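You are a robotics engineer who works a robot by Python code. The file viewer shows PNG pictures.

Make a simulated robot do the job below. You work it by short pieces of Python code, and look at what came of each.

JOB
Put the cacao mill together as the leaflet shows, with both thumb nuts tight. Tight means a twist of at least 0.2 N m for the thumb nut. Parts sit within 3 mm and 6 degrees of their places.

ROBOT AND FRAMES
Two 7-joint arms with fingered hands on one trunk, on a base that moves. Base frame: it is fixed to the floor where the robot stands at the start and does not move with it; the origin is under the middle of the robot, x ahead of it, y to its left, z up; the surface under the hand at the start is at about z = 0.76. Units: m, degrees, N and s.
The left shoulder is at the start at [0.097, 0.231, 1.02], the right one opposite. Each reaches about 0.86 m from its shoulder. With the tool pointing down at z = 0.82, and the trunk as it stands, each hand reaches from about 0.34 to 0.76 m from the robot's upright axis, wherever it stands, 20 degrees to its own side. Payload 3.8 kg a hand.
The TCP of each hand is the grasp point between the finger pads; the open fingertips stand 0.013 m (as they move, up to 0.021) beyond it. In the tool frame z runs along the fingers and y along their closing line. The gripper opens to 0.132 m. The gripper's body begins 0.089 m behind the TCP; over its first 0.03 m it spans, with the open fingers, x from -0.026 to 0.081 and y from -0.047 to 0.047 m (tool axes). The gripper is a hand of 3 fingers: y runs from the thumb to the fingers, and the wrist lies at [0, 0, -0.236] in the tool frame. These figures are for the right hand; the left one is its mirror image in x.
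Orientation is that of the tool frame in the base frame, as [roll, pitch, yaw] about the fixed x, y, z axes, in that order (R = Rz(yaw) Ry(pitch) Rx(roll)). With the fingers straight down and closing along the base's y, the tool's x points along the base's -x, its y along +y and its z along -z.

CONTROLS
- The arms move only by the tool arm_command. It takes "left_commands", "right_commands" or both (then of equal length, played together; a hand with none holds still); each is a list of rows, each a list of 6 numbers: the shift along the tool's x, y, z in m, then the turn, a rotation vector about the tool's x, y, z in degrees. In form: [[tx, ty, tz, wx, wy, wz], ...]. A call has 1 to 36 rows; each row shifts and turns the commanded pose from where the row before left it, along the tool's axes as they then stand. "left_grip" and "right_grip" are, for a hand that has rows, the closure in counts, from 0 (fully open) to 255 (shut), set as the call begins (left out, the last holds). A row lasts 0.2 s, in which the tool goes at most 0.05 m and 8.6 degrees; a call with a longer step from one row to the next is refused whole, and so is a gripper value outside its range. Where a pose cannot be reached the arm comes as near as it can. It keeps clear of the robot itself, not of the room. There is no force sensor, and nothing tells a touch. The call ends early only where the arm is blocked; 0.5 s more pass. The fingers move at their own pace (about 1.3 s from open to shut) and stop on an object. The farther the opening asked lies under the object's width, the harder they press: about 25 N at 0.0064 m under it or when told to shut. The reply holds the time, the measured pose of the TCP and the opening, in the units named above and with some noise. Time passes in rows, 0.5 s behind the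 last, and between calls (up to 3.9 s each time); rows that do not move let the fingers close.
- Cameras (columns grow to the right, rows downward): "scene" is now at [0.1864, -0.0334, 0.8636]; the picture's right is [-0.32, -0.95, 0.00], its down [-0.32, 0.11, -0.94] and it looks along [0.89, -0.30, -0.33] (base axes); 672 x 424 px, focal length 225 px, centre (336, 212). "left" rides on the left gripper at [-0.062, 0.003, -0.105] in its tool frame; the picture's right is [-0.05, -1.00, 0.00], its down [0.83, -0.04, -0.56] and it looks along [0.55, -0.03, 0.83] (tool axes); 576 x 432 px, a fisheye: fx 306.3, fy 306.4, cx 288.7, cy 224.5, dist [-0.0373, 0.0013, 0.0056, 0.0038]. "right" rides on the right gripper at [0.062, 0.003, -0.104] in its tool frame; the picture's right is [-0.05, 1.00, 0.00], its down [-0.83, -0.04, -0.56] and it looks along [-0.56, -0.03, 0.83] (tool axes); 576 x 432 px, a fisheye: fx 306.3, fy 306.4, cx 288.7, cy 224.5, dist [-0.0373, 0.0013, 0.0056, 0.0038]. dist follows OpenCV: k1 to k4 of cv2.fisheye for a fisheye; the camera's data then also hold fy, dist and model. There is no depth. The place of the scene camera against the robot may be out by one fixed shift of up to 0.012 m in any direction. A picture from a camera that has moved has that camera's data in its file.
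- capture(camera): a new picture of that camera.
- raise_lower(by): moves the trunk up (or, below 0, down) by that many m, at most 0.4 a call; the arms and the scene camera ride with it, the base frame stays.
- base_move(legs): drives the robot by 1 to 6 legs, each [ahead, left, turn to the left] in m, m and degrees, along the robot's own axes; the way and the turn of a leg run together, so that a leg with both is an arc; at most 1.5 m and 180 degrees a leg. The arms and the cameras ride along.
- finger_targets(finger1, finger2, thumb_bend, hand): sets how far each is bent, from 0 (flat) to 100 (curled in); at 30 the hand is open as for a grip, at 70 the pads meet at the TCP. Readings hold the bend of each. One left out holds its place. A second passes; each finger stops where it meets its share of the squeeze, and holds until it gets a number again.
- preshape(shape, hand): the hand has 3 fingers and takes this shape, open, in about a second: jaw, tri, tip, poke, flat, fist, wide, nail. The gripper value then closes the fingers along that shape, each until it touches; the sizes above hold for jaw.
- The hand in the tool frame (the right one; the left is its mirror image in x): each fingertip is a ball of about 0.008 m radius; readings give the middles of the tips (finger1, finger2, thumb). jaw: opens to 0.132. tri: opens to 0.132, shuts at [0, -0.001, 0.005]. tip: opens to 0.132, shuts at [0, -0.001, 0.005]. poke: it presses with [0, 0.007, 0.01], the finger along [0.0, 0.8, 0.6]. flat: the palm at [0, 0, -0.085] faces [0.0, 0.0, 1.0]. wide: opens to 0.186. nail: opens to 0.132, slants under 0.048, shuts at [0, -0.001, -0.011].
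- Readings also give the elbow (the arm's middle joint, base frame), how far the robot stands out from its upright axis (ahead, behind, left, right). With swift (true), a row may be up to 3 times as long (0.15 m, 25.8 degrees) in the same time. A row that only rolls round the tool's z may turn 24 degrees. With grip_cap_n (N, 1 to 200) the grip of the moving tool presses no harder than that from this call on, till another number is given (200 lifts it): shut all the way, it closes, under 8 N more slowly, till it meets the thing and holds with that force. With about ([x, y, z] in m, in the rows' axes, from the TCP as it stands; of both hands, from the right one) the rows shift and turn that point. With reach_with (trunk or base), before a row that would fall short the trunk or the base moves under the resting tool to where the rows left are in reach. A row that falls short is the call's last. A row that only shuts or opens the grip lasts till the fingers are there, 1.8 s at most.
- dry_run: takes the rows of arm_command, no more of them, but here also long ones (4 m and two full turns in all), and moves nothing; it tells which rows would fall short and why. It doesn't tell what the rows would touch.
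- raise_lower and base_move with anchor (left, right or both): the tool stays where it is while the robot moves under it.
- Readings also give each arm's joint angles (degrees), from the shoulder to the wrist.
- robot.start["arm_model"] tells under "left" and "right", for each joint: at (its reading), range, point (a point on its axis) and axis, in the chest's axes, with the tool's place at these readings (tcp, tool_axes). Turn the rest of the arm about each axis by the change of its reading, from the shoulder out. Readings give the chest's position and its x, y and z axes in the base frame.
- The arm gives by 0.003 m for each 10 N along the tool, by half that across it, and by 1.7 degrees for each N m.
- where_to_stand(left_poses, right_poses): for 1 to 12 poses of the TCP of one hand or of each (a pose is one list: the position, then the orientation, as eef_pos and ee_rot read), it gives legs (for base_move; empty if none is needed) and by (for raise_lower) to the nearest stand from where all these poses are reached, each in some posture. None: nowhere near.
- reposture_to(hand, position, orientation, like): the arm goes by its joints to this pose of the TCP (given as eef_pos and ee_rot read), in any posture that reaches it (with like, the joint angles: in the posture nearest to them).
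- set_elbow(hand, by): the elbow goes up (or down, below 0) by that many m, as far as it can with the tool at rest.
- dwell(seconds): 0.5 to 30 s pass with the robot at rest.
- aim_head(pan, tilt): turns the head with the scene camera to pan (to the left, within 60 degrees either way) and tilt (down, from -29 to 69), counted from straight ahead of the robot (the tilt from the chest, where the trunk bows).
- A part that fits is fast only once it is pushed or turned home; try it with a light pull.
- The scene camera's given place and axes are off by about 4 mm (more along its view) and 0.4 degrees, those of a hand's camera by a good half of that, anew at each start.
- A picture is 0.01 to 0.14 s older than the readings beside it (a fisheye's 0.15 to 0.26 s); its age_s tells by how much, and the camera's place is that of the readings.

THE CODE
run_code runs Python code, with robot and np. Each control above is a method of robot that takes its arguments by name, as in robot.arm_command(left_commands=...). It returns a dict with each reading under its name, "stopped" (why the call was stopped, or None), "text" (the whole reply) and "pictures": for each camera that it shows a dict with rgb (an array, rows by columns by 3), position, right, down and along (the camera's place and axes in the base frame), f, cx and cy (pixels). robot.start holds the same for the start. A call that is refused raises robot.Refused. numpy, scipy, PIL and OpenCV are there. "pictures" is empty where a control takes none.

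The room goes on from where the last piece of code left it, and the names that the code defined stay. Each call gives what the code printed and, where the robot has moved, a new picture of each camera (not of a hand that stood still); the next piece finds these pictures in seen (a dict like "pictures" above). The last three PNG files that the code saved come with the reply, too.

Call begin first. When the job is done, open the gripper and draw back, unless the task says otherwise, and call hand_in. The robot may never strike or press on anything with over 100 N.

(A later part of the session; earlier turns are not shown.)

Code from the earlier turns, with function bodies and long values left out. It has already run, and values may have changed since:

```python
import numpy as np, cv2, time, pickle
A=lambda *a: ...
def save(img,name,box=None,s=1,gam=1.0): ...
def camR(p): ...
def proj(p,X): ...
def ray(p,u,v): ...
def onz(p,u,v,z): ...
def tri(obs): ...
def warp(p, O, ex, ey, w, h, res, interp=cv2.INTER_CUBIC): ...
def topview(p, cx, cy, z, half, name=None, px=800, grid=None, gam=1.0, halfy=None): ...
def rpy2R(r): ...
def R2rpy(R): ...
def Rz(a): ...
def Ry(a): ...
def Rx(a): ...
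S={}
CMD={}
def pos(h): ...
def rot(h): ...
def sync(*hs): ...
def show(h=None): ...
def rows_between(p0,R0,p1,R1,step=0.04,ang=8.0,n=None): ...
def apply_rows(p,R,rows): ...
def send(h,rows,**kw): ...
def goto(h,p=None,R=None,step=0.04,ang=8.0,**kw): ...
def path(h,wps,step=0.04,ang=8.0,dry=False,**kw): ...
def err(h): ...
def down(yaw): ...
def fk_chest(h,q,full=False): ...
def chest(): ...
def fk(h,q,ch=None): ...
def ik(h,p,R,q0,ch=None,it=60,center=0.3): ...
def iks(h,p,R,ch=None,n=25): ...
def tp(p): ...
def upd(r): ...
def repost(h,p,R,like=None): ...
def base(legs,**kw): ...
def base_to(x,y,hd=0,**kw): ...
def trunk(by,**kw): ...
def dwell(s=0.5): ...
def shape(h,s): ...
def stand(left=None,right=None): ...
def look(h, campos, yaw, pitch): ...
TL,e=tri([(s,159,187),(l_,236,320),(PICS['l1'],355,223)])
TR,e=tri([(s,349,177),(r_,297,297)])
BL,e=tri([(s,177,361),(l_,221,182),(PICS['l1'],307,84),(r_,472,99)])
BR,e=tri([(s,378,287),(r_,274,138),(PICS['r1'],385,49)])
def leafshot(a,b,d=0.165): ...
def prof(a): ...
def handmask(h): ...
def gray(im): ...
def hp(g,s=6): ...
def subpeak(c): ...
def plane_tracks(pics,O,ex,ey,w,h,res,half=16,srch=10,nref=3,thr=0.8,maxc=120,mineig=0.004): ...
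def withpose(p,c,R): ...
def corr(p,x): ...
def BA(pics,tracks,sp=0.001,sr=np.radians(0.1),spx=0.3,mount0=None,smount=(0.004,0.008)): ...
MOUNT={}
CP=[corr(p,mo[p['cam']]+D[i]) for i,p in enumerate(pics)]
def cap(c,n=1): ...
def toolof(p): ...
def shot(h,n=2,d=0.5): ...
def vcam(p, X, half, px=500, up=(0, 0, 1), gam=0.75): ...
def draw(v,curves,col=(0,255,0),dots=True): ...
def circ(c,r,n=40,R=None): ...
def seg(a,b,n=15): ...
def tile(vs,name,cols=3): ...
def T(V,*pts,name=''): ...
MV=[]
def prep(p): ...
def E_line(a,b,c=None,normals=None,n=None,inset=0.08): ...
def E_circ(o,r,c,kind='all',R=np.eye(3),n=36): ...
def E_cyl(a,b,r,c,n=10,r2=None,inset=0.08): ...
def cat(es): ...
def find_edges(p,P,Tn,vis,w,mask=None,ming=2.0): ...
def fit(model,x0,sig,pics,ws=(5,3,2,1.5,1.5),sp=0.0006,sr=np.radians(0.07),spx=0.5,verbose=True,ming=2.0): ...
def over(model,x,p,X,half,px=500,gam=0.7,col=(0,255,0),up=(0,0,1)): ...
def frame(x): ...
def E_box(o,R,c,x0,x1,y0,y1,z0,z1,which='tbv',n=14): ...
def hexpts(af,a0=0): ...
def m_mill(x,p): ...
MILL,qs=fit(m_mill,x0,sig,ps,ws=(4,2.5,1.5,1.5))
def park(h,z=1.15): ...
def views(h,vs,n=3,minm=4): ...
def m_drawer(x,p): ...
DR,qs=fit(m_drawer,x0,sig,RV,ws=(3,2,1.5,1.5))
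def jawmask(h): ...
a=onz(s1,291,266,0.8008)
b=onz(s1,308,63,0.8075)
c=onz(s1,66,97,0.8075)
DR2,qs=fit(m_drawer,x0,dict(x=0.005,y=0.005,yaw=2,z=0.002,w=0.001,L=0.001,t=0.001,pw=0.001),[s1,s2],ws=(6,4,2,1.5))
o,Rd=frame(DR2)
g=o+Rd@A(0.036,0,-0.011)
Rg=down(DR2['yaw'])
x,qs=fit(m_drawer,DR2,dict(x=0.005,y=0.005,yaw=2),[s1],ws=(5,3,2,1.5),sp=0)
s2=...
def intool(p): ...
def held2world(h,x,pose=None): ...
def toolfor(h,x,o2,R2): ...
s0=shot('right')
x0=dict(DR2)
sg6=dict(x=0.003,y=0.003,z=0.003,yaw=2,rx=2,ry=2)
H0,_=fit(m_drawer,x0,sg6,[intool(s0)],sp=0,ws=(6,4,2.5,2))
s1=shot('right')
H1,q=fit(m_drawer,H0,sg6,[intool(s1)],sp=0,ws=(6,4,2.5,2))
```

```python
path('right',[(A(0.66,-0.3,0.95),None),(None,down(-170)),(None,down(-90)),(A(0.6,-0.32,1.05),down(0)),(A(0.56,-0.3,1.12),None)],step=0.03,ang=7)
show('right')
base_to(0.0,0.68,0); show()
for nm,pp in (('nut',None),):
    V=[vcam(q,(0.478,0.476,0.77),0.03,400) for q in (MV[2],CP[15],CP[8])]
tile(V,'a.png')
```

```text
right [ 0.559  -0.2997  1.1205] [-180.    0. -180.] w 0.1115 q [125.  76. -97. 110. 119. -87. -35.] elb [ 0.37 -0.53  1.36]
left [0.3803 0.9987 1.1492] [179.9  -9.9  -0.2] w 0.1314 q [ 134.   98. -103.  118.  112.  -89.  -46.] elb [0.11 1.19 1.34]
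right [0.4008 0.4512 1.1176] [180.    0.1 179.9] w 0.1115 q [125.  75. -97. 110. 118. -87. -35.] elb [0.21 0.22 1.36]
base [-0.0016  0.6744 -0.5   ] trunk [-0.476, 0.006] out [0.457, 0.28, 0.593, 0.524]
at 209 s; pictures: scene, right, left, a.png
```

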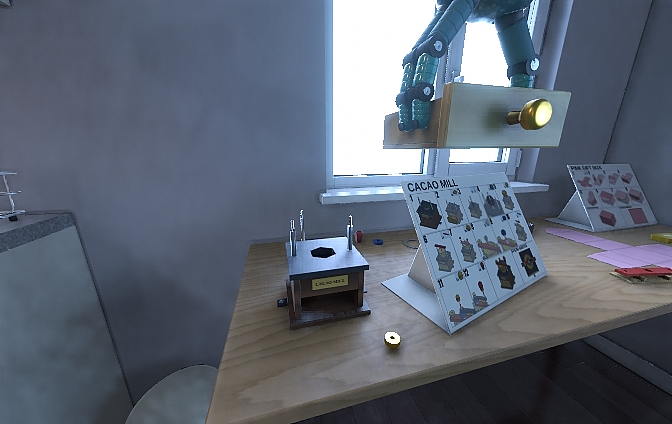

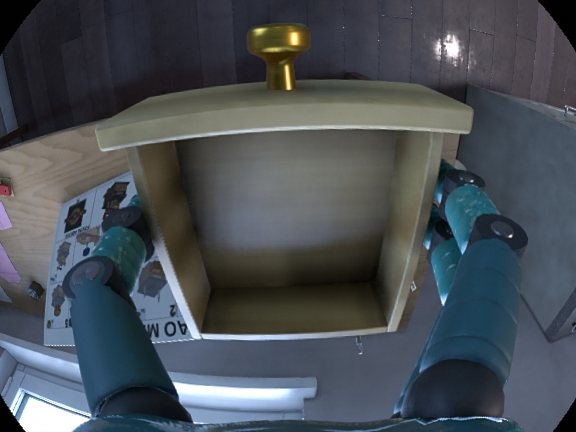

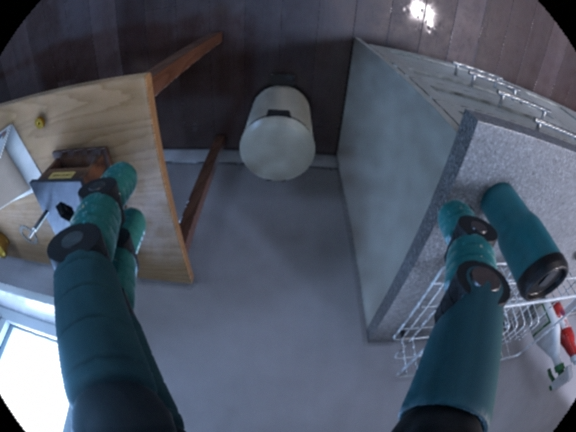

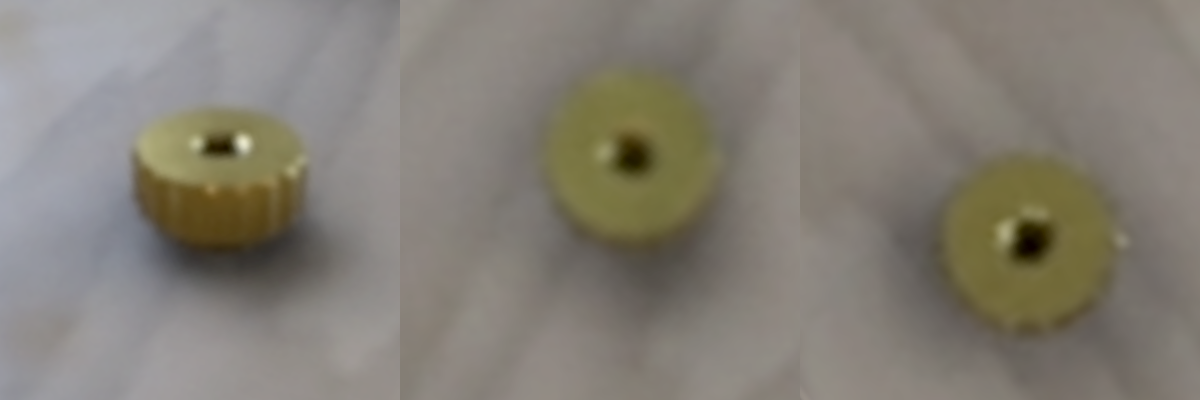

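```python
def m_disc(x,p):
    c=p['position']; o,R=frame(x)
    return [E_circ(o,x['r'],c,'all',R),E_circ(o-R[:,2]*x['h'],x['r'],c,'near',R)]+E_cyl(o,o-R[:,2]*x['h'],x['r'],c,3,inset=0.25)
NUT1,_=fit(m_disc,dict(x=0.4835,y=0.471,z=0.773,r=0.013,h=0.011),dict(x=0.003,y=0.003,z=0.002,r=0.001,h=0.001),[MV[2],MV[0],CP[15],CP[8]],ws=(3,2,1.5))
def m_mill2(x,p):
    es=m_mill(x,p); k=12+(0 if p.get('nohex') else 6)
    return es
oM,RM=frame(MILL)
def dpose(depth,dz=0.0,dy=0.0):  # rear end depth behind the front wall; bottom dz over the floor
    return toolfor('right',H1,oM+RM@A(-0.0705+depth-0.1125,dy,-0.0995+0.0385+dz),RM)
p,R=look('left',(0.50,0.84,0.92),-78,22); print(p,ik('left',p,R,S['left_joint angles']))
path('left',[(A(0.45,0.82,1.05),R),(p,R)])
p,R=dpose(-0.025,0.03); print(p,ik('right',p,R,S['right_joint angles']))
path('right',[(A(p[0]-0.02,p[1],1.05),R),(p+A(-0.01,0,0.06),R),(p,R)],step=0.025)
sl=shot('left'); sr_=shot('right',d=0); show(); print(err('right'))
```

```text
x=0.4825(0.0004) y=0.4703(0.0005) z=0.7723(0.0007) r=0.0126(0.0001) h=0.0102(0.0003)
  views: ['39/0.64', '29/0.58', '31/0.84', '57/0.38'] dpos mm [0.3 1.  0.8 2. ]
[0.5259 0.7327 0.868 ] (array([  66.4593,   47.8992,  -59.8993,   87.5593,   90.8541,  -57.0723, -122.9828]), np.float64(6.510804206820261e-16), np.float64(49.01723150233353), array([0.2888, 1.0747, 1.0883]))
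[0.4687 0.556  0.8304] (array([ 84.4739,  43.7854, -84.76  ,  91.3337,  84.1108, -74.2129, -24.0132]), np.float64(3.478799303806924e-16), np.float64(40.787051440109096), array([0.3234, 0.3121, 1.1534]))
left [0.5251 0.7339 0.869 ] [-179.8  -34.3  -78.2] w 0.1314 q [  92.   52. -100.   88.  121.  -33. -133.] elb [0.32 1.06 1.2 ]
right [0.4671 0.555  0.8314] [-179.2    0.   179.4] w 0.1115 q [ 100.   42. -107.   92.   98.  -58.  -24.] elb [0.33 0.34 1.22]
base [-0.0016  0.6746 -0.5   ] trunk [-0.476, 0.006] out [0.614, 0.28, 0.469, 0.405]
(array([-1.6645, -0.9314,  1.0276]), array([-0.1494,  0.0015, -0.0697]))
at 217 s; pictures: scene, right, left
```

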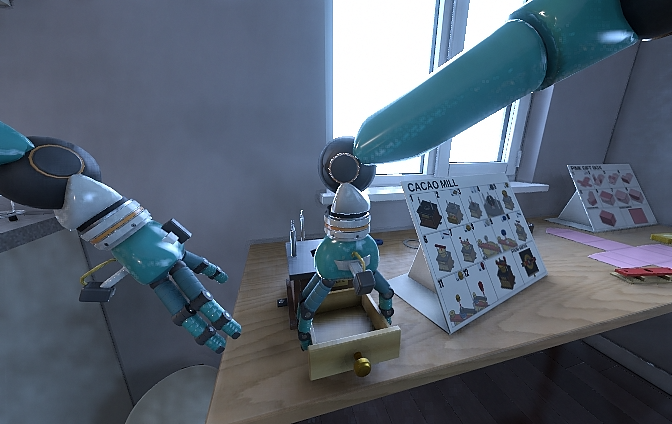

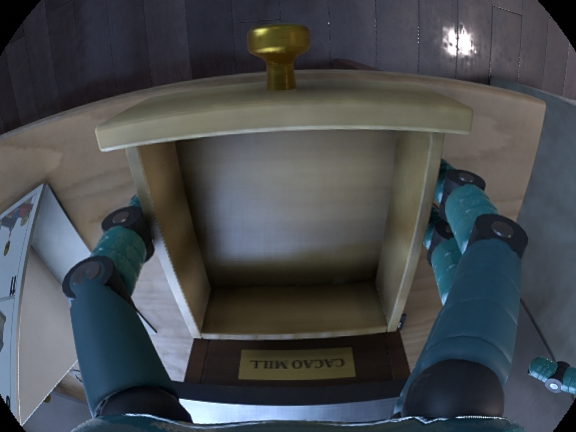

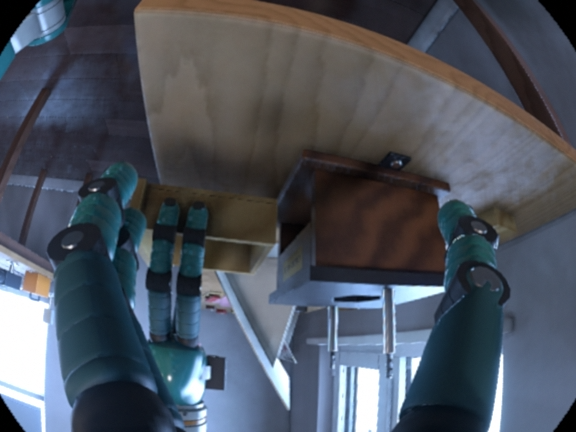

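```python
p,R=dpose(-0.012,0.003); goto('right',p,R,step=0.008)
sl=shot('left',3); sr_=shot('right',3,d=0); print(err('right'))
def m_top(x,p):
    c=p['position']; o,R=frame(x); W=lambda *a:o+R@A(*a); ex,ey,ez=R.T; h=x['top']
    es=E_box(o,R,c,-h,h,-h,h,-x['tt'],0,n=20); wx=-x['wx']
    if not p.get('nohex'):
        H=hexpts(x['af'])
        for i in range(6): es.append(E_line(W(*H[i]),W(*H[i+1]),c,[ez],6,0.15))
    for s in(1,-1):
        es.append(E_line(W(wx,s*x['wy'],-0.09),W(wx,s*x['wy'],-0.035),c,[-ex],8))
        es.append(E_line(W(wx,s*x['ly'],-x['l1']),W(wx,s*x['ly'],-x['l0']-0.006),c,[-ex],5))
        if not p.get('noposts'): es+=E_cyl(W(0,s*x['py'],0.005),W(0,s*x['py'],0.05),x['pr'],c,8)
    es.append(E_line(W(wx,-x['ly'],-x['l1']),W(wx,x['ly'],-x['l1']),c,[-ex]))
    return es
def loc(p,model=m_top,**kw): return fit(model,MILL,{},[p],ws=(3,2,1.5),**kw)[1][0]
for q in(sl,sr_): q['mask']=jawmask(q['cam'])
ql=loc(sl); qr=loc(sr_)
H2,_=fit(m_drawer,H1,sg6,[intool(sr_)],sp=0,ws=(4,2.5,2))
o2,R2=held2world('right',H2,toolof(qr)); print('rear centre top in mill frame',RM.T@(o2+R2@A(0.1125,0,0)-oM),R2rpy(RM.T@R2))
xw=dict(DR2); r3=R2rpy(R2); xw.update(x=o2[0],y=o2[1],z=o2[2],rx=r3[0],ry=r3[1],yaw=r3[2])
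vs=[]
for q,hf in((ql,0.07),(qr,0.08)):
    v=over(m_mill,MILL,q,(0.565,0.556,0.81),hf,700,gam=0.5); P,Tn,vis=cat(m_drawer(xw,q)); draw(v,[P[vis]],(255,0,0)); vs.append(v)
tile(vs,'a.png')
```

```text
(array([-0.9476, -0.3129,  1.6276]), array([-0.1494,  0.0015, -0.0697]))
  views: ['221/0.35'] dpos mm [1.]
  views: ['44/0.18'] dpos mm [0.7]
x=-0.0363(0.0000) y=0.0006(0.0001) z=0.0102(0.0001) yaw=-0.2288(0.0533) rx=-0.3607(0.1515) ry=-0.1509(0.0491)
  views: ['116/0.27'] dpos mm 
rear centre top in mill frame [-0.0851 -0.0006 -0.0565] [-1.1388 -0.17   -0.2291]
at 219 s; pictures: scene, right, a.png
```

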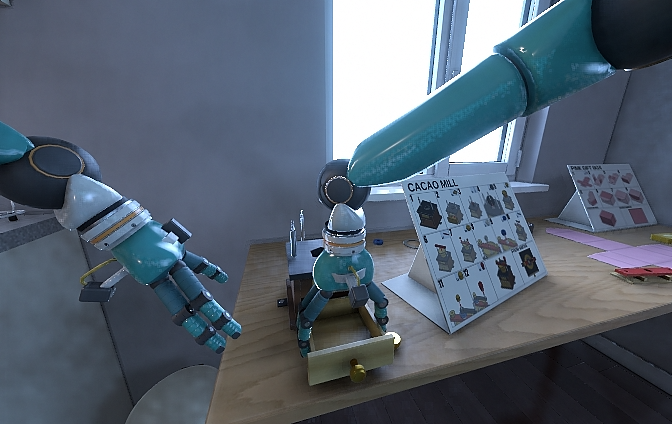

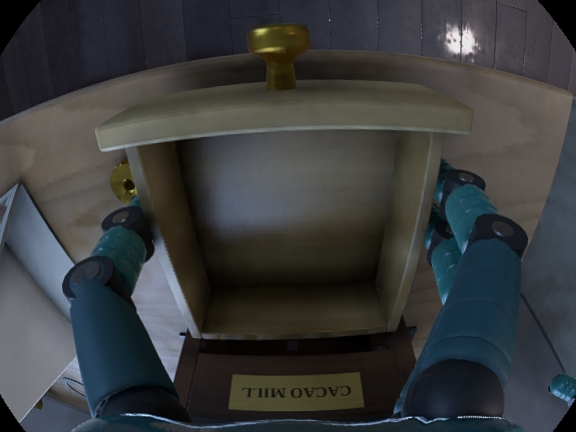

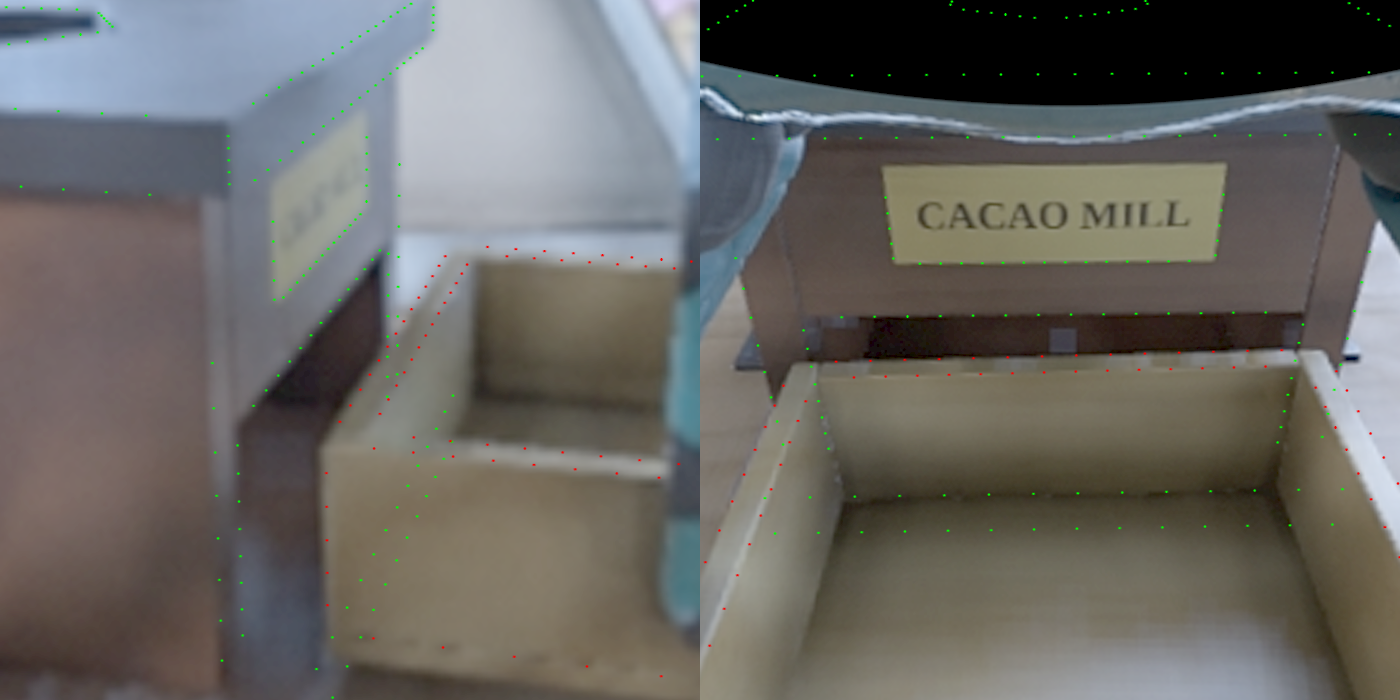

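```python
H1=H2
def dpose(depth,dz=0.0,dy=0.0):
    return toolfor('right',H1,oM+RM@A(-0.0705+depth-0.1125,dy,-0.0585+dz),RM)
p,R=dpose(-0.008); goto('right',p,R,step=0.004)
sr_=shot('right',2); sr_['mask']=jawmask('right'); qr=loc(sr_)
o2,R2=held2world('right',H2,toolof(qr)); print('rear',RM.T@(o2+R2@A(0.1125,0,0)-oM),R2rpy(RM.T@R2),err('right'))
for d in(0.002,0.012):
    p,R=dpose(d); goto('right',p,R,step=0.003); print(d,err('right'))
sr_=shot('right',2); sr_['mask']=jawmask('right'); sl=cap('left',2)
H3,_=fit(m_drawer,H1,sg6,[intool(sr_)],sp=0,ws=(4,2.5,2))
tile([vcam(sl,(0.565,0.556,0.81),0.08,600,gam=0.5),vcam(sr_,(0.565,0.556,0.81),0.08,600,gam=0.5)],'a.png')
```

```text
views: ['44/0.17'] dpos mm [0.7]
rear [-0.0803  0.0004 -0.0575] [-0.0946  0.0588  0.2317] (array([-1.7086,  1.1376,  1.5692]), array([-0.161 ,  0.0513,  0.2846]))
0.002 (array([-0.6548, -0.5651,  2.8692]), array([-0.161 ,  0.0513,  0.2846]))
0.012 (array([-1.8171, -0.6464,  0.9692]), array([-0.161 ,  0.0513,  0.2846]))
x=-0.0364(0.0000) y=0.0006(0.0001) z=0.0102(0.0001) yaw=-0.1558(0.0575) rx=-0.5124(0.2088) ry=-0.0592(0.0619)
  views: ['103/0.29'] dpos mm
at 223 s; pictures: scene, right, a.png
```

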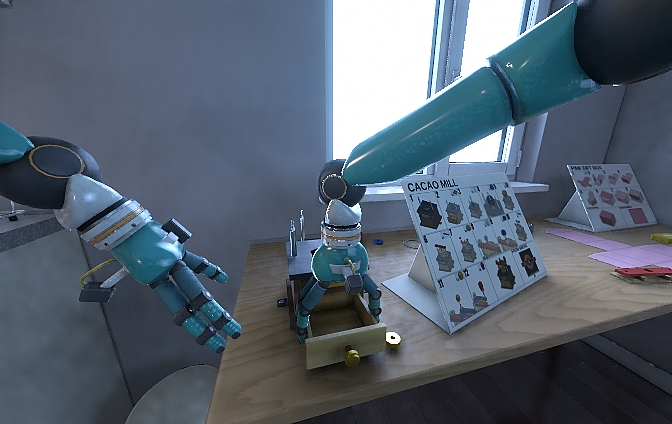

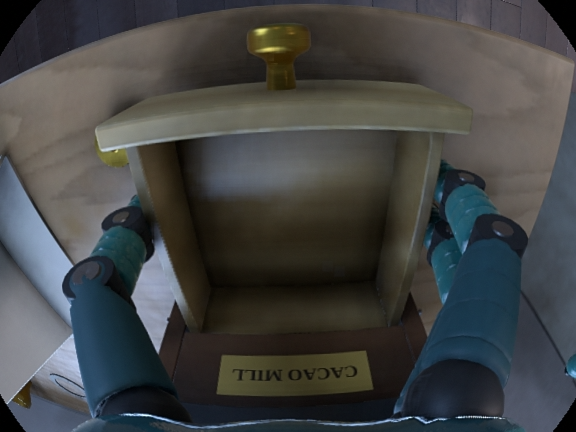

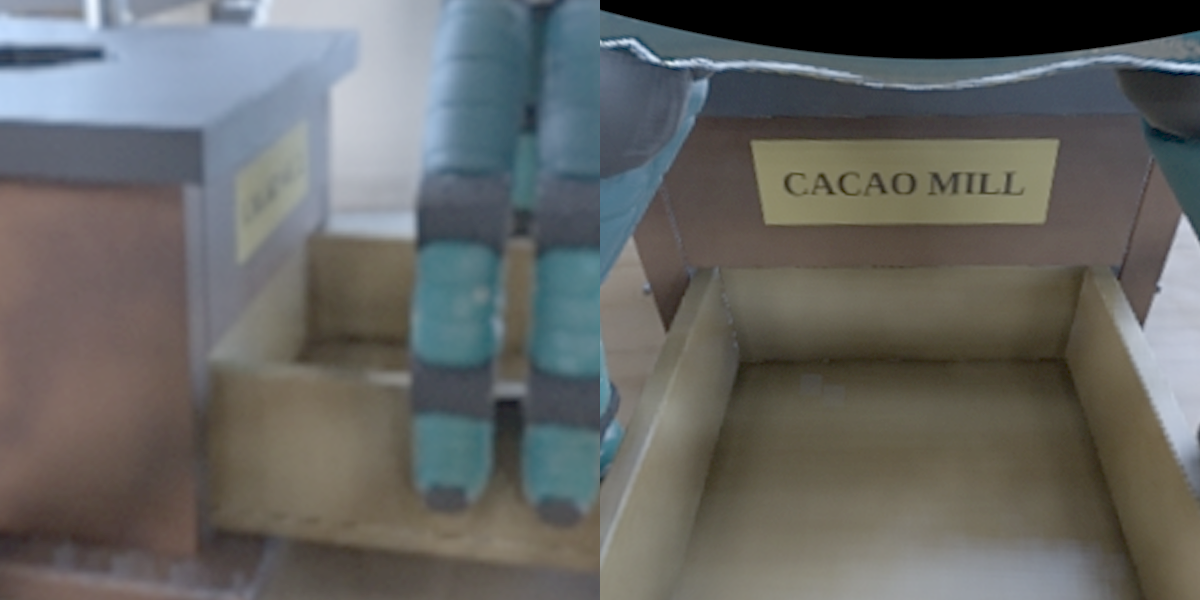

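```python
p,R=dpose(0.042,-0.001); goto('right',p,R,step=0.004); print(err('right'))
p,R=dpose(0.042,-0.003); goto('right',p,R,step=0.002); print(err('right'))
send('right',[[0]*6]*5,grip=60,grip_cap_n=3); print(S['right_width'])
send('right',[[0]*6]*5,grip=0); print(S['right_width'])
sl=shot('left',2)
tile([vcam(sl,(0.53,0.556,0.80),0.1,700,gam=0.5)],'a.png')
```

```text
(array([-1.6433,  0.1722,  1.8692]), array([-0.161 ,  0.0513,  0.2846]))
(array([-1.001 ,  0.7356,  1.7692]), array([-0.2615, -0.0481,  0.1847]))
0.1134
0.1318
at 229 s; pictures: scene, right, a.png
```

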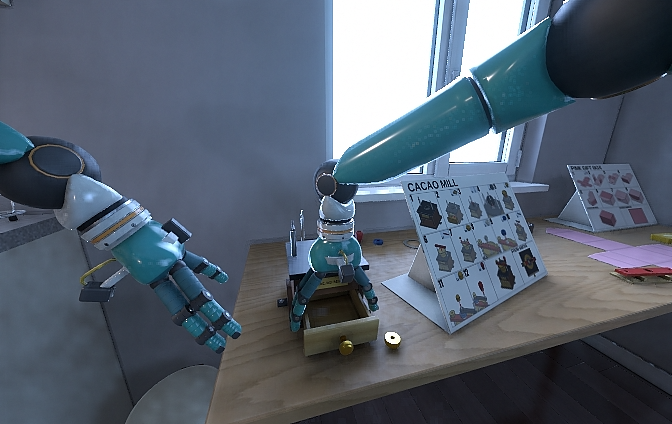

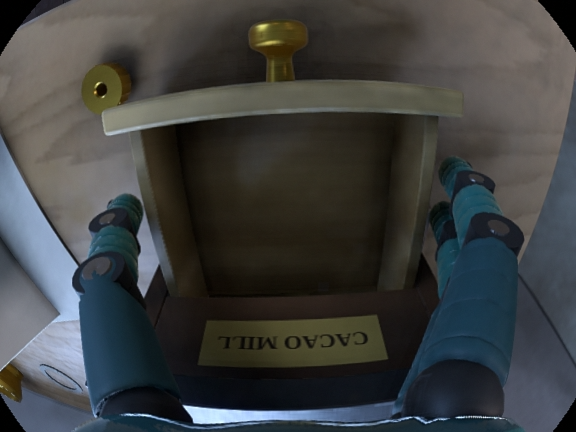

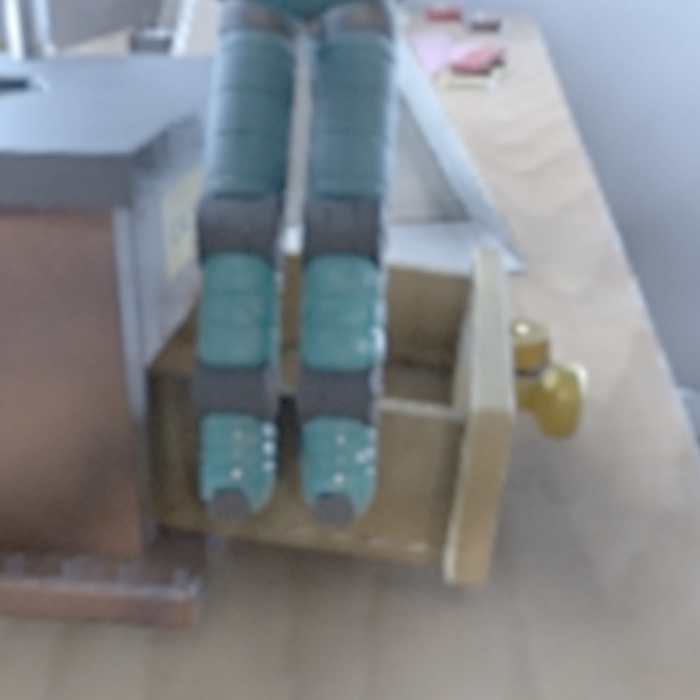

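```python
p=CMD['right'][0]
goto('right',p+A(-0.002,0,0.05),down(-0.6),step=0.015); goto('right',A(0.44,0.553,0.87),step=0.02)
sr_=shot('right',2); sl=cap('left',2)
send('right',[[0]*6]*1,grip=250,grip_cap_n=20); dwell(1.0); print(S['right_fingertips'])
V=[vcam(q,(0.475,0.556,0.79),0.04,500,gam=0.6) for q in(sl,sr_)]; tile(V,'a.png')
```

```text
[[0.0118, 0.0089, 0.0048], [-0.012, 0.0092, 0.004], [-0.0005, -0.0119, 0.0041]]
at 239 s; pictures: scene, right, a.png
```

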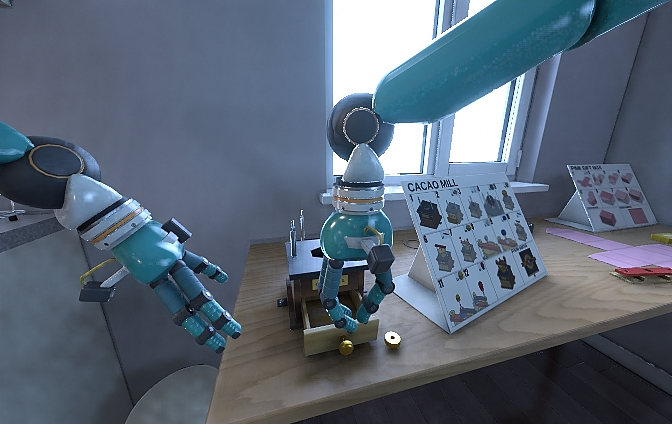

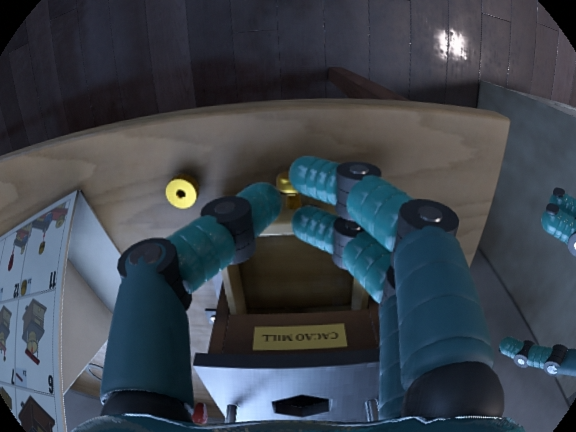

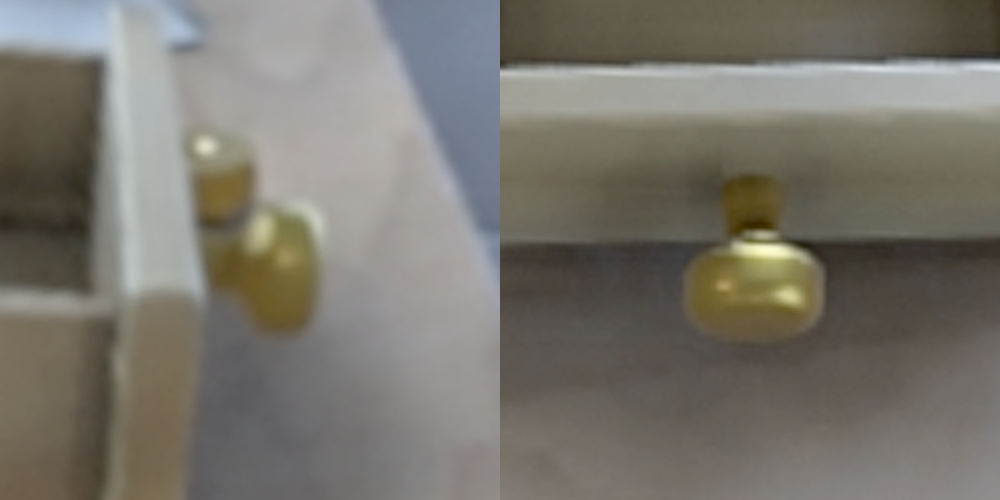

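```python
k=T(V,(283,268),(755,287),name='knob centre')
# front finger tip is at world +x 0.012, +y 0.009 from the TCP, 0.0045 below it
def pushpose(xtip,z): return A(xtip-0.012-0.008,k[1]-0.009-(xtip-k[0])*0.0107,z+0.0045)
goto('right',pushpose(k[0]-0.016,0.85),step=0.02); goto('right',pushpose(k[0]-0.016,k[2]+0.001),step=0.012)
goto('right',pushpose(k[0]+0.012,0.7905),step=0.004); print(err('right'))
sl=shot('left',2); a=vcam(sl,(0.53,0.556,0.80),0.08,600,gam=0.5)
goto('right',pushpose(0.522,0.793),step=0.004); print(err('right'))
sl=shot('left',2); tile([a,vcam(sl,(0.53,0.556,0.80),0.08,600,gam=0.5)],'a.png')
```

```text
knob centre [0.4698 0.5554 0.7865] [[-1.4, -0.8], [-0.4, 1.6]]
(array([ 0.8656, -1.7328,  1.8   ]), array([0.001, 0.1  , 0.   ]))
(array([-0.1375, -0.8301,  1.6   ]), array([0.001, 0.1  , 0.   ]))
at 248 s; pictures: scene, right, a.png
```

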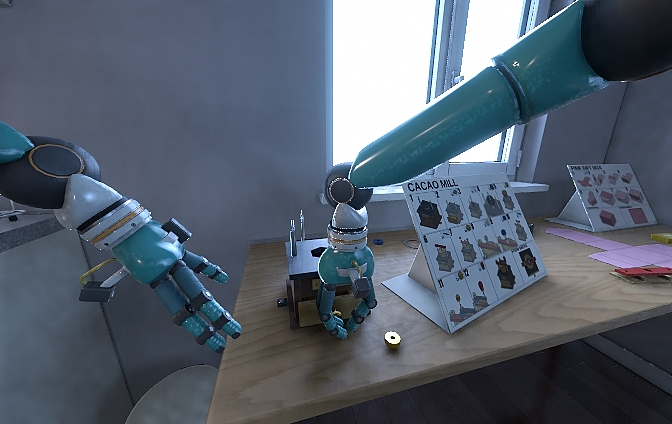

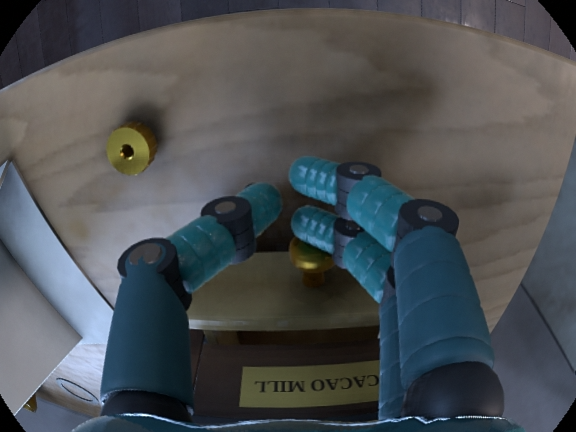

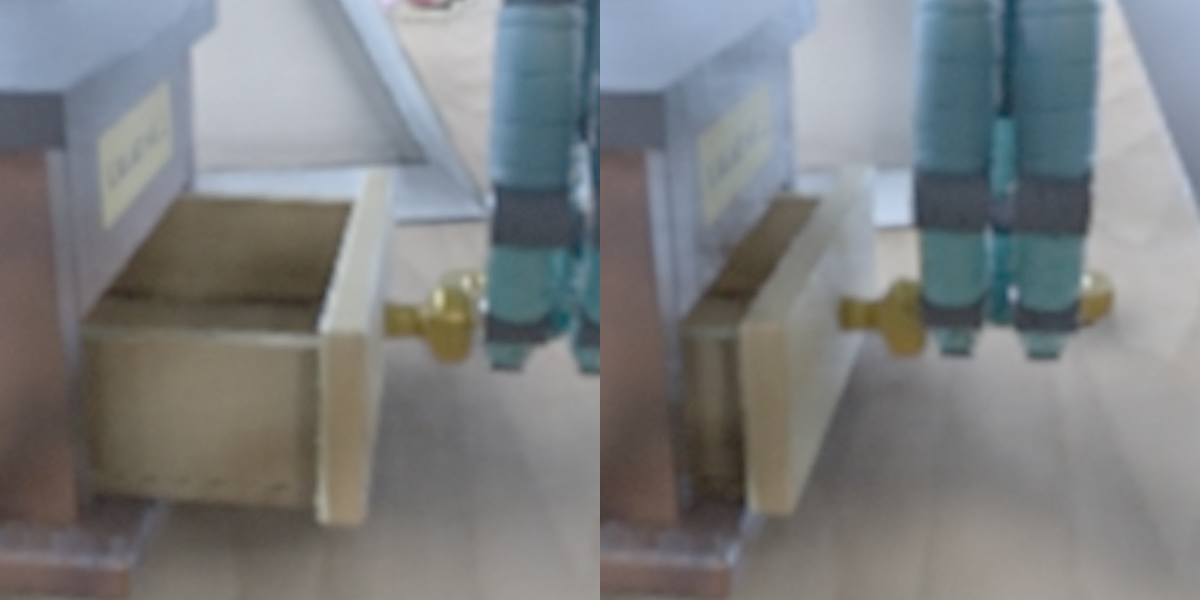

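```python
goto('right',pushpose(0.533,0.793),step=0.003); print(err('right'))
sl=shot('left',2); a=vcam(sl,(0.56,0.6,0.80),0.05,500,gam=0.5)
goto('right',pushpose(0.5375,0.793),step=0.0015); print(err('right'))
sl=shot('left',2); b=vcam(sl,(0.56,0.6,0.80),0.05,500,gam=0.5)
goto('right',pushpose(0.50,0.80),step=0.01)
sl=shot('left',2); tile([a,b,vcam(sl,(0.56,0.6,0.80),0.05,500,gam=0.5)],'a.png')
```

```text
(array([-1.0947, -0.9798,  1.9   ]), array([0.001, 0.1  , 0.   ]))
(array([-0.1024, -2.1702,  1.2   ]), array([0.001, 0.1  , 0.   ]))
at 253 s; pictures: scene, right, a.png
```

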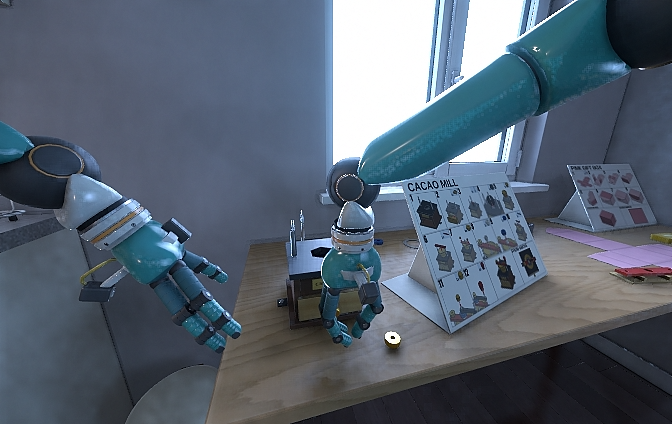

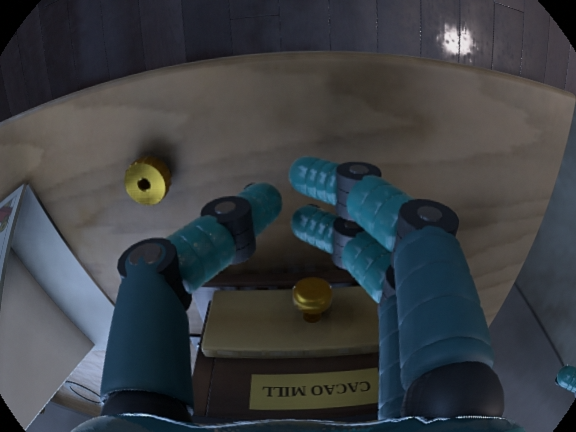

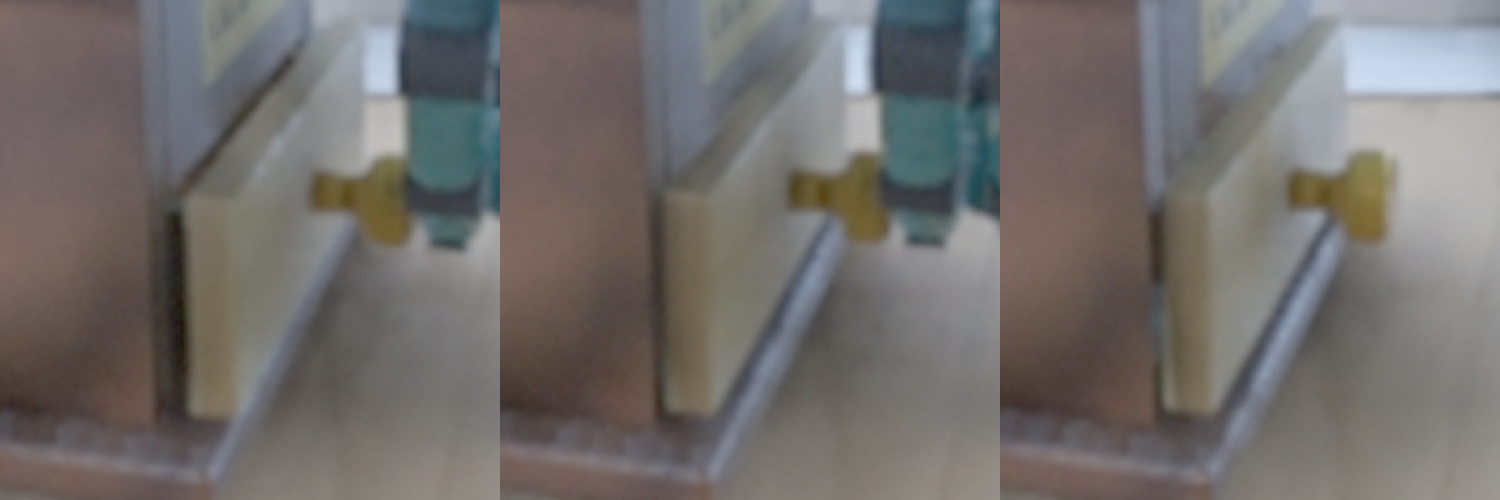

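```python
goto('right',pushpose(0.535,0.793),step=0.01)
goto('right',pushpose(0.5415,0.793),step=0.0015); print(err('right'))
sl=shot('left',2); b=vcam(sl,(0.56,0.6,0.80),0.05,500,gam=0.5)
goto('right',pushpose(0.49,0.80),step=0.01)
sl=shot('left',2); tile([b,vcam(sl,(0.56,0.6,0.80),0.05,500,gam=0.5)],'a.png')
goto('right',A(0.46,0.53,1.1)); 
p,R=look('left',(0.47,0.80,1.15),-60,40); goto('left',p,R); show()
```

```text
(array([-3.0277, -1.2937,  1.3   ]), array([0.0029, 0.3   , 0.1   ]))
left [0.5147 0.7242 1.0672] [180.  -16.3 -59.8] w 0.1314 q [ 125.   50. -108.   90.  124.  -58.  -96.] elb [0.29 1.   1.36]
right [0.4599 0.5302 1.1008] [180.   -0.1 179.4] w 0.0026 q [122.  58. -96.  94. 118. -84. -33.] elb [0.27 0.3  1.36]
base [-0.0016  0.6745 -0.5   ] trunk [-0.476, 0.006] out [0.598, 0.28, 0.409, 0.446]
at 261 s; pictures: scene, right, left, a.png
```

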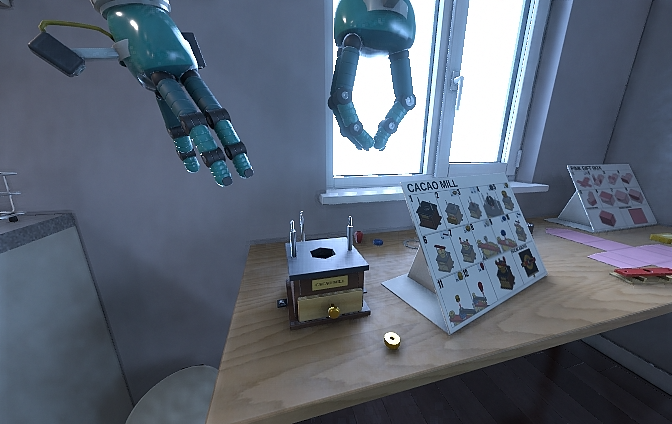

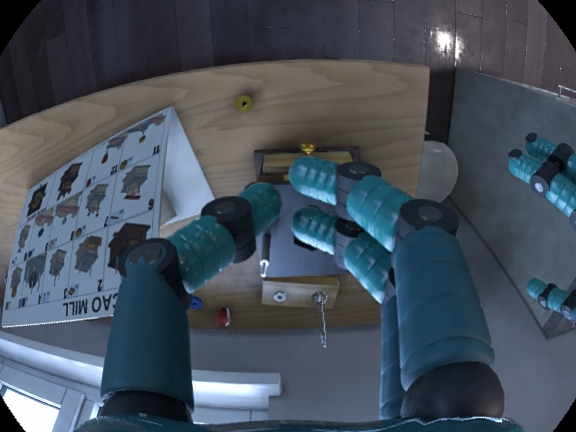

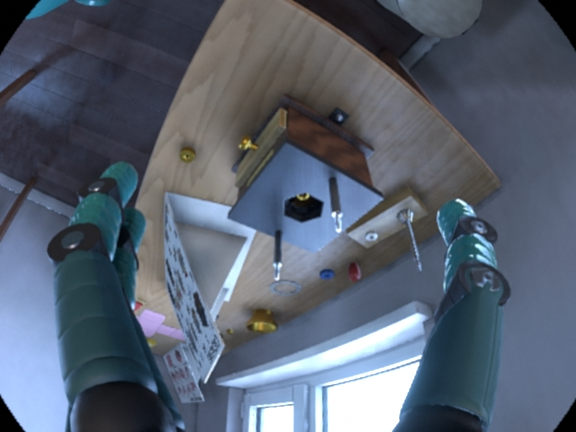

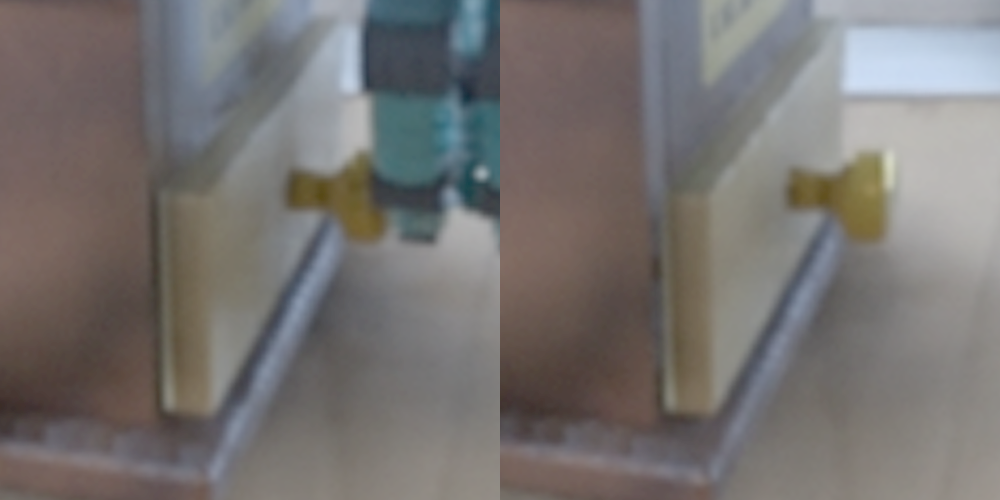

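```python
send('right',[[0]*6],grip=150); 
base_to(0.22,0.66,0); trunk(-0.06,anchor='both'); show(); print(S['chest position'],S['chest axes'][0])
for z in(0.89,1.0,1.03):
    for yw in(0,30,-30): print(z,yw,[np.round(v,3) for v in ik('right',A(0.8605,0.57,z),down(yw),S['right_joint angles'])])
```

```text
STOPPED: stopped in leg 1: the robot was blocked (the scanner: something stands in the base's way); the commanded pose is now the measured one
left [0.6816 0.7164 1.07  ] [179.9 -16.3 -59.7] w 0.1314 q [ 144.   59. -105.   96.  124.  -66.  -91.] elb [0.47 1.02 1.32]
right [0.6284 0.5236 1.103 ] [180.    0.  179.5] w 0.0538 q [139.  65. -90.  98. 121. -94. -28.] elb [0.46 0.28 1.3 ]
base [ 0.1644  0.6627 -0.6   ] trunk [-0.416, 0.065] out [0.598, 0.28, 0.429, 0.457]
[0.1904 0.6614 1.1195] [ 0.9307 -0.0027 -0.3657]
0.89 0 [array([112.765,  14.538, -75.113,   8.222,  90.864, -88.923, -72.826]), np.float64(0.016), np.float64(6.222), array([0.55 , 0.506, 1.128])]
0.89 30 [array([ 113.487,   11.641,  -73.466,    2.   ,   89.066,  -89.022, -106.058]), np.float64(0.018), np.float64(0.0), array([0.545, 0.523, 1.128])]
0.89 -30 [array([112.816,  14.437, -75.494,   7.988,  91.251, -88.913, -42.949]), np.float64(0.016), np.float64(5.988), array([0.549, 0.507, 1.128])]
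1.0 0 [array([122.749,  15.438, -77.868,   4.01 ,  94.772, -98.19 , -75.064]), np.float64(0.024), np.float64(2.01), array([0.542, 0.517, 1.185])]
1.0 30 [array([ 122.944,   14.497,  -76.852,    2.   ,   93.499,  -98.248, -106.126]), np.float64(0.025), np.float64(0.0), array([0.541, 0.522, 1.185])]
1.0 -30 [array([122.814,  15.197, -78.274,   3.493,  95.155, -98.193, -45.336]), np.float64(0.025), np.float64(1.493), array([0.542, 0.518, 1.185])]
1.03 0 [array([ 125.526,   15.283,  -78.611,    2.   ,   95.513, -100.611,  -76.124]), np.float64(0.03), np.float64(0.0), array([0.538, 0.522, 1.2  ])]
1.03 30 [array([ 125.521,   15.284,  -78.216,    2.   ,   95.086, -100.619, -106.126]), np.float64(0.03), np.float64(0.0), array([0.538, 0.522, 1.2  ])]
1.03 -30 [array([ 125.534,   15.282,  -79.26 ,    2.   ,   96.215, -100.601,  -46.12 ]), np.float64(0.03), np.float64(0.0), array([0.538, 0.522, 1.199])]
at 270 s; pictures: scene, right, left
```

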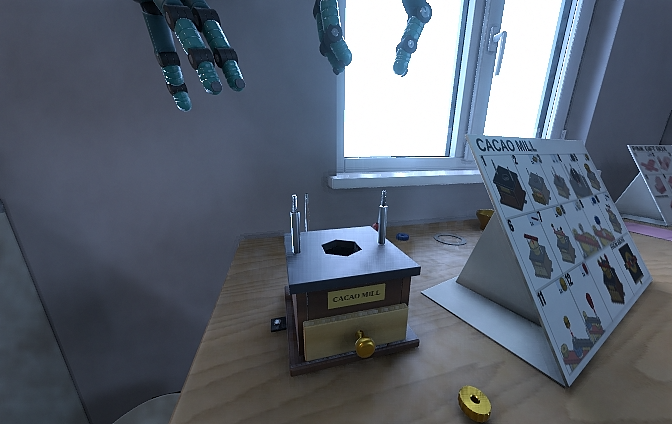

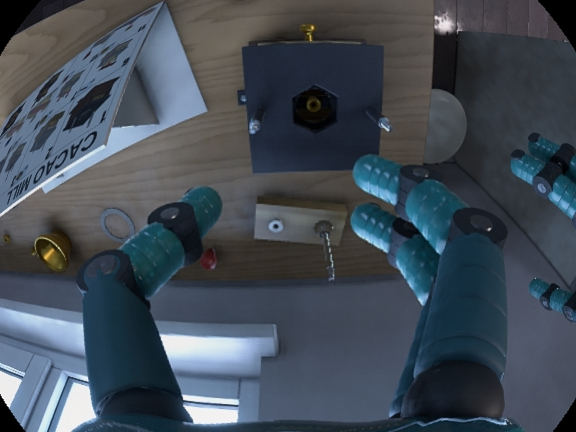

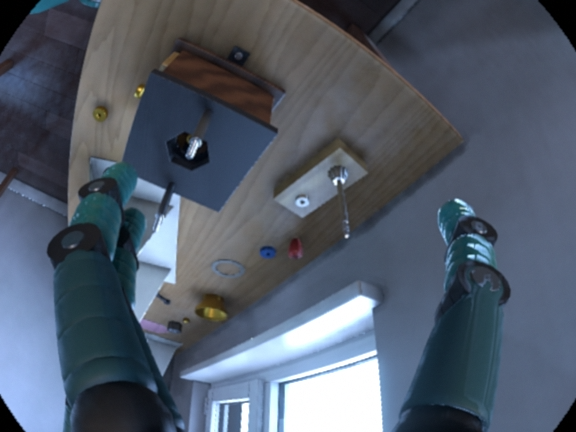

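```python
base([[-0.02,-0.02,0],[0,0,27]]); show(); print(S['chest position'])
for z in(0.89,1.0,1.06):
    for yw in(0,): print(z,yw,[np.round(v,3) for v in ik('right',A(0.8605,0.57,z),down(yw),S['right_joint angles'])])
```

```text
left [0.5814 0.9248 1.069 ] [-179.9  -16.1  -33. ] w 0.1314 q [ 144.   59. -105.   96.  124.  -66.  -91.] elb [0.26 1.09 1.32]
right [0.6217 0.7264 1.1024] [-180.     0.  -153.7] w 0.0538 q [139.  64. -90.  98. 121. -94. -28.] elb [0.59 0.43 1.3 ]
base [ 0.1414  0.6414 26.5   ] trunk [-0.416, 0.065] out [0.598, 0.28, 0.429, 0.457]
[0.1686 0.6532 1.1187]
0.89 0 [array([ 99.698,  68.642, -78.118,  64.445,  97.729, -85.053, -45.632]), np.float64(0.0), np.float64(29.947), array([0.628, 0.383, 1.148])]
1.0 0 [array([114.135,  69.819, -83.924,  60.13 , 103.068, -94.744, -47.99 ]), np.float64(0.0), np.float64(20.256), array([0.621, 0.393, 1.205])]
1.06 0 [array([ 121.919,   67.911,  -87.094,   53.498,  104.958, -100.661,  -51.024]), np.float64(0.0), np.float64(14.339), array([0.616, 0.409, 1.234])]
at 272 s; pictures: scene, right, left
```

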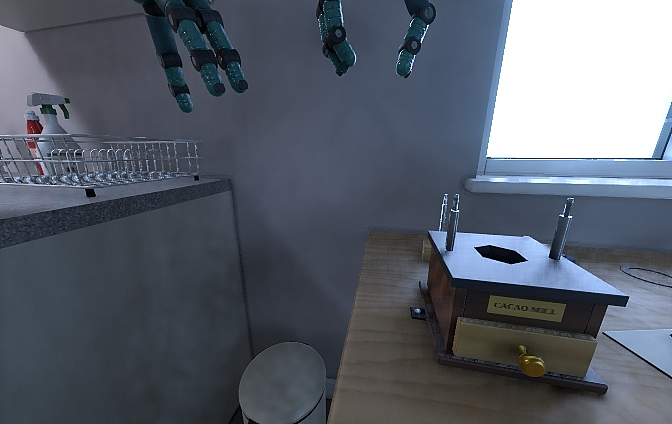

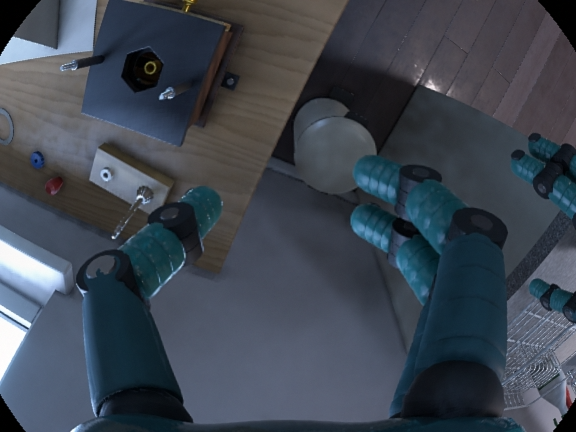

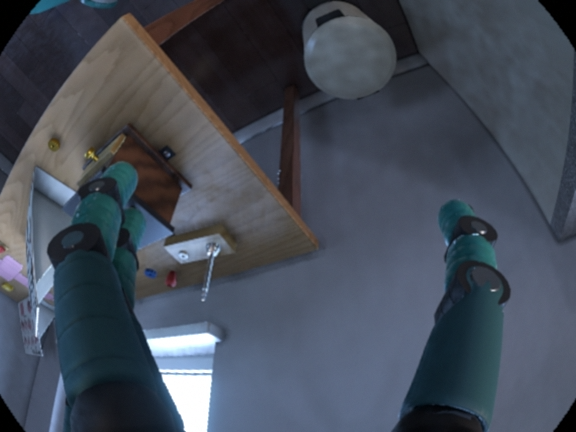

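```python
def segdist(a,b,c,d):
    P=seg(a,b,30); Q=seg(c,d,40); return np.linalg.norm(P[:,None]-Q[None],axis=2).min()
def clr(h):
    e=np.array(S[h+'_elbow']); w=pos(h)-rot(h)[:,2]*0.236; c,C=chest(); s=c+C@A(0.0255,0.231 if h=='left' else -0.231,0.038)
    return [round(min(segdist(a,b,TL,TR),segdist(a,b,TL,BL),segdist(a,b,TR,BR)),3) for a,b in((s,e),(e,w),(w,pos(h)))]
send('right',[[0]*6],grip=0)
BV=views('right',[((0.58,0.555,1.10),0,62),((0.64,0.50,1.10),90,65),((0.64,0.60,1.10),-80,65)]); print(clr('right'))
for q in BV: q['mask']=jawmask('right'); q['drawer']=True
BV=[loc(q) for q in BV]
V=[vcam(q,(0.641,0.554,0.86),0.035,500,gam=0.45) for q in BV]; tile(V,'a.png')
```

```text
[np.float64(0.25), np.float64(0.209), np.float64(0.157)]
  views: ['144/0.40'] dpos mm [0.6]
  views: ['141/0.25'] dpos mm [0.6]
  views: ['145/0.24'] dpos mm [1.8]
at 284 s; pictures: scene, right, a.png
```

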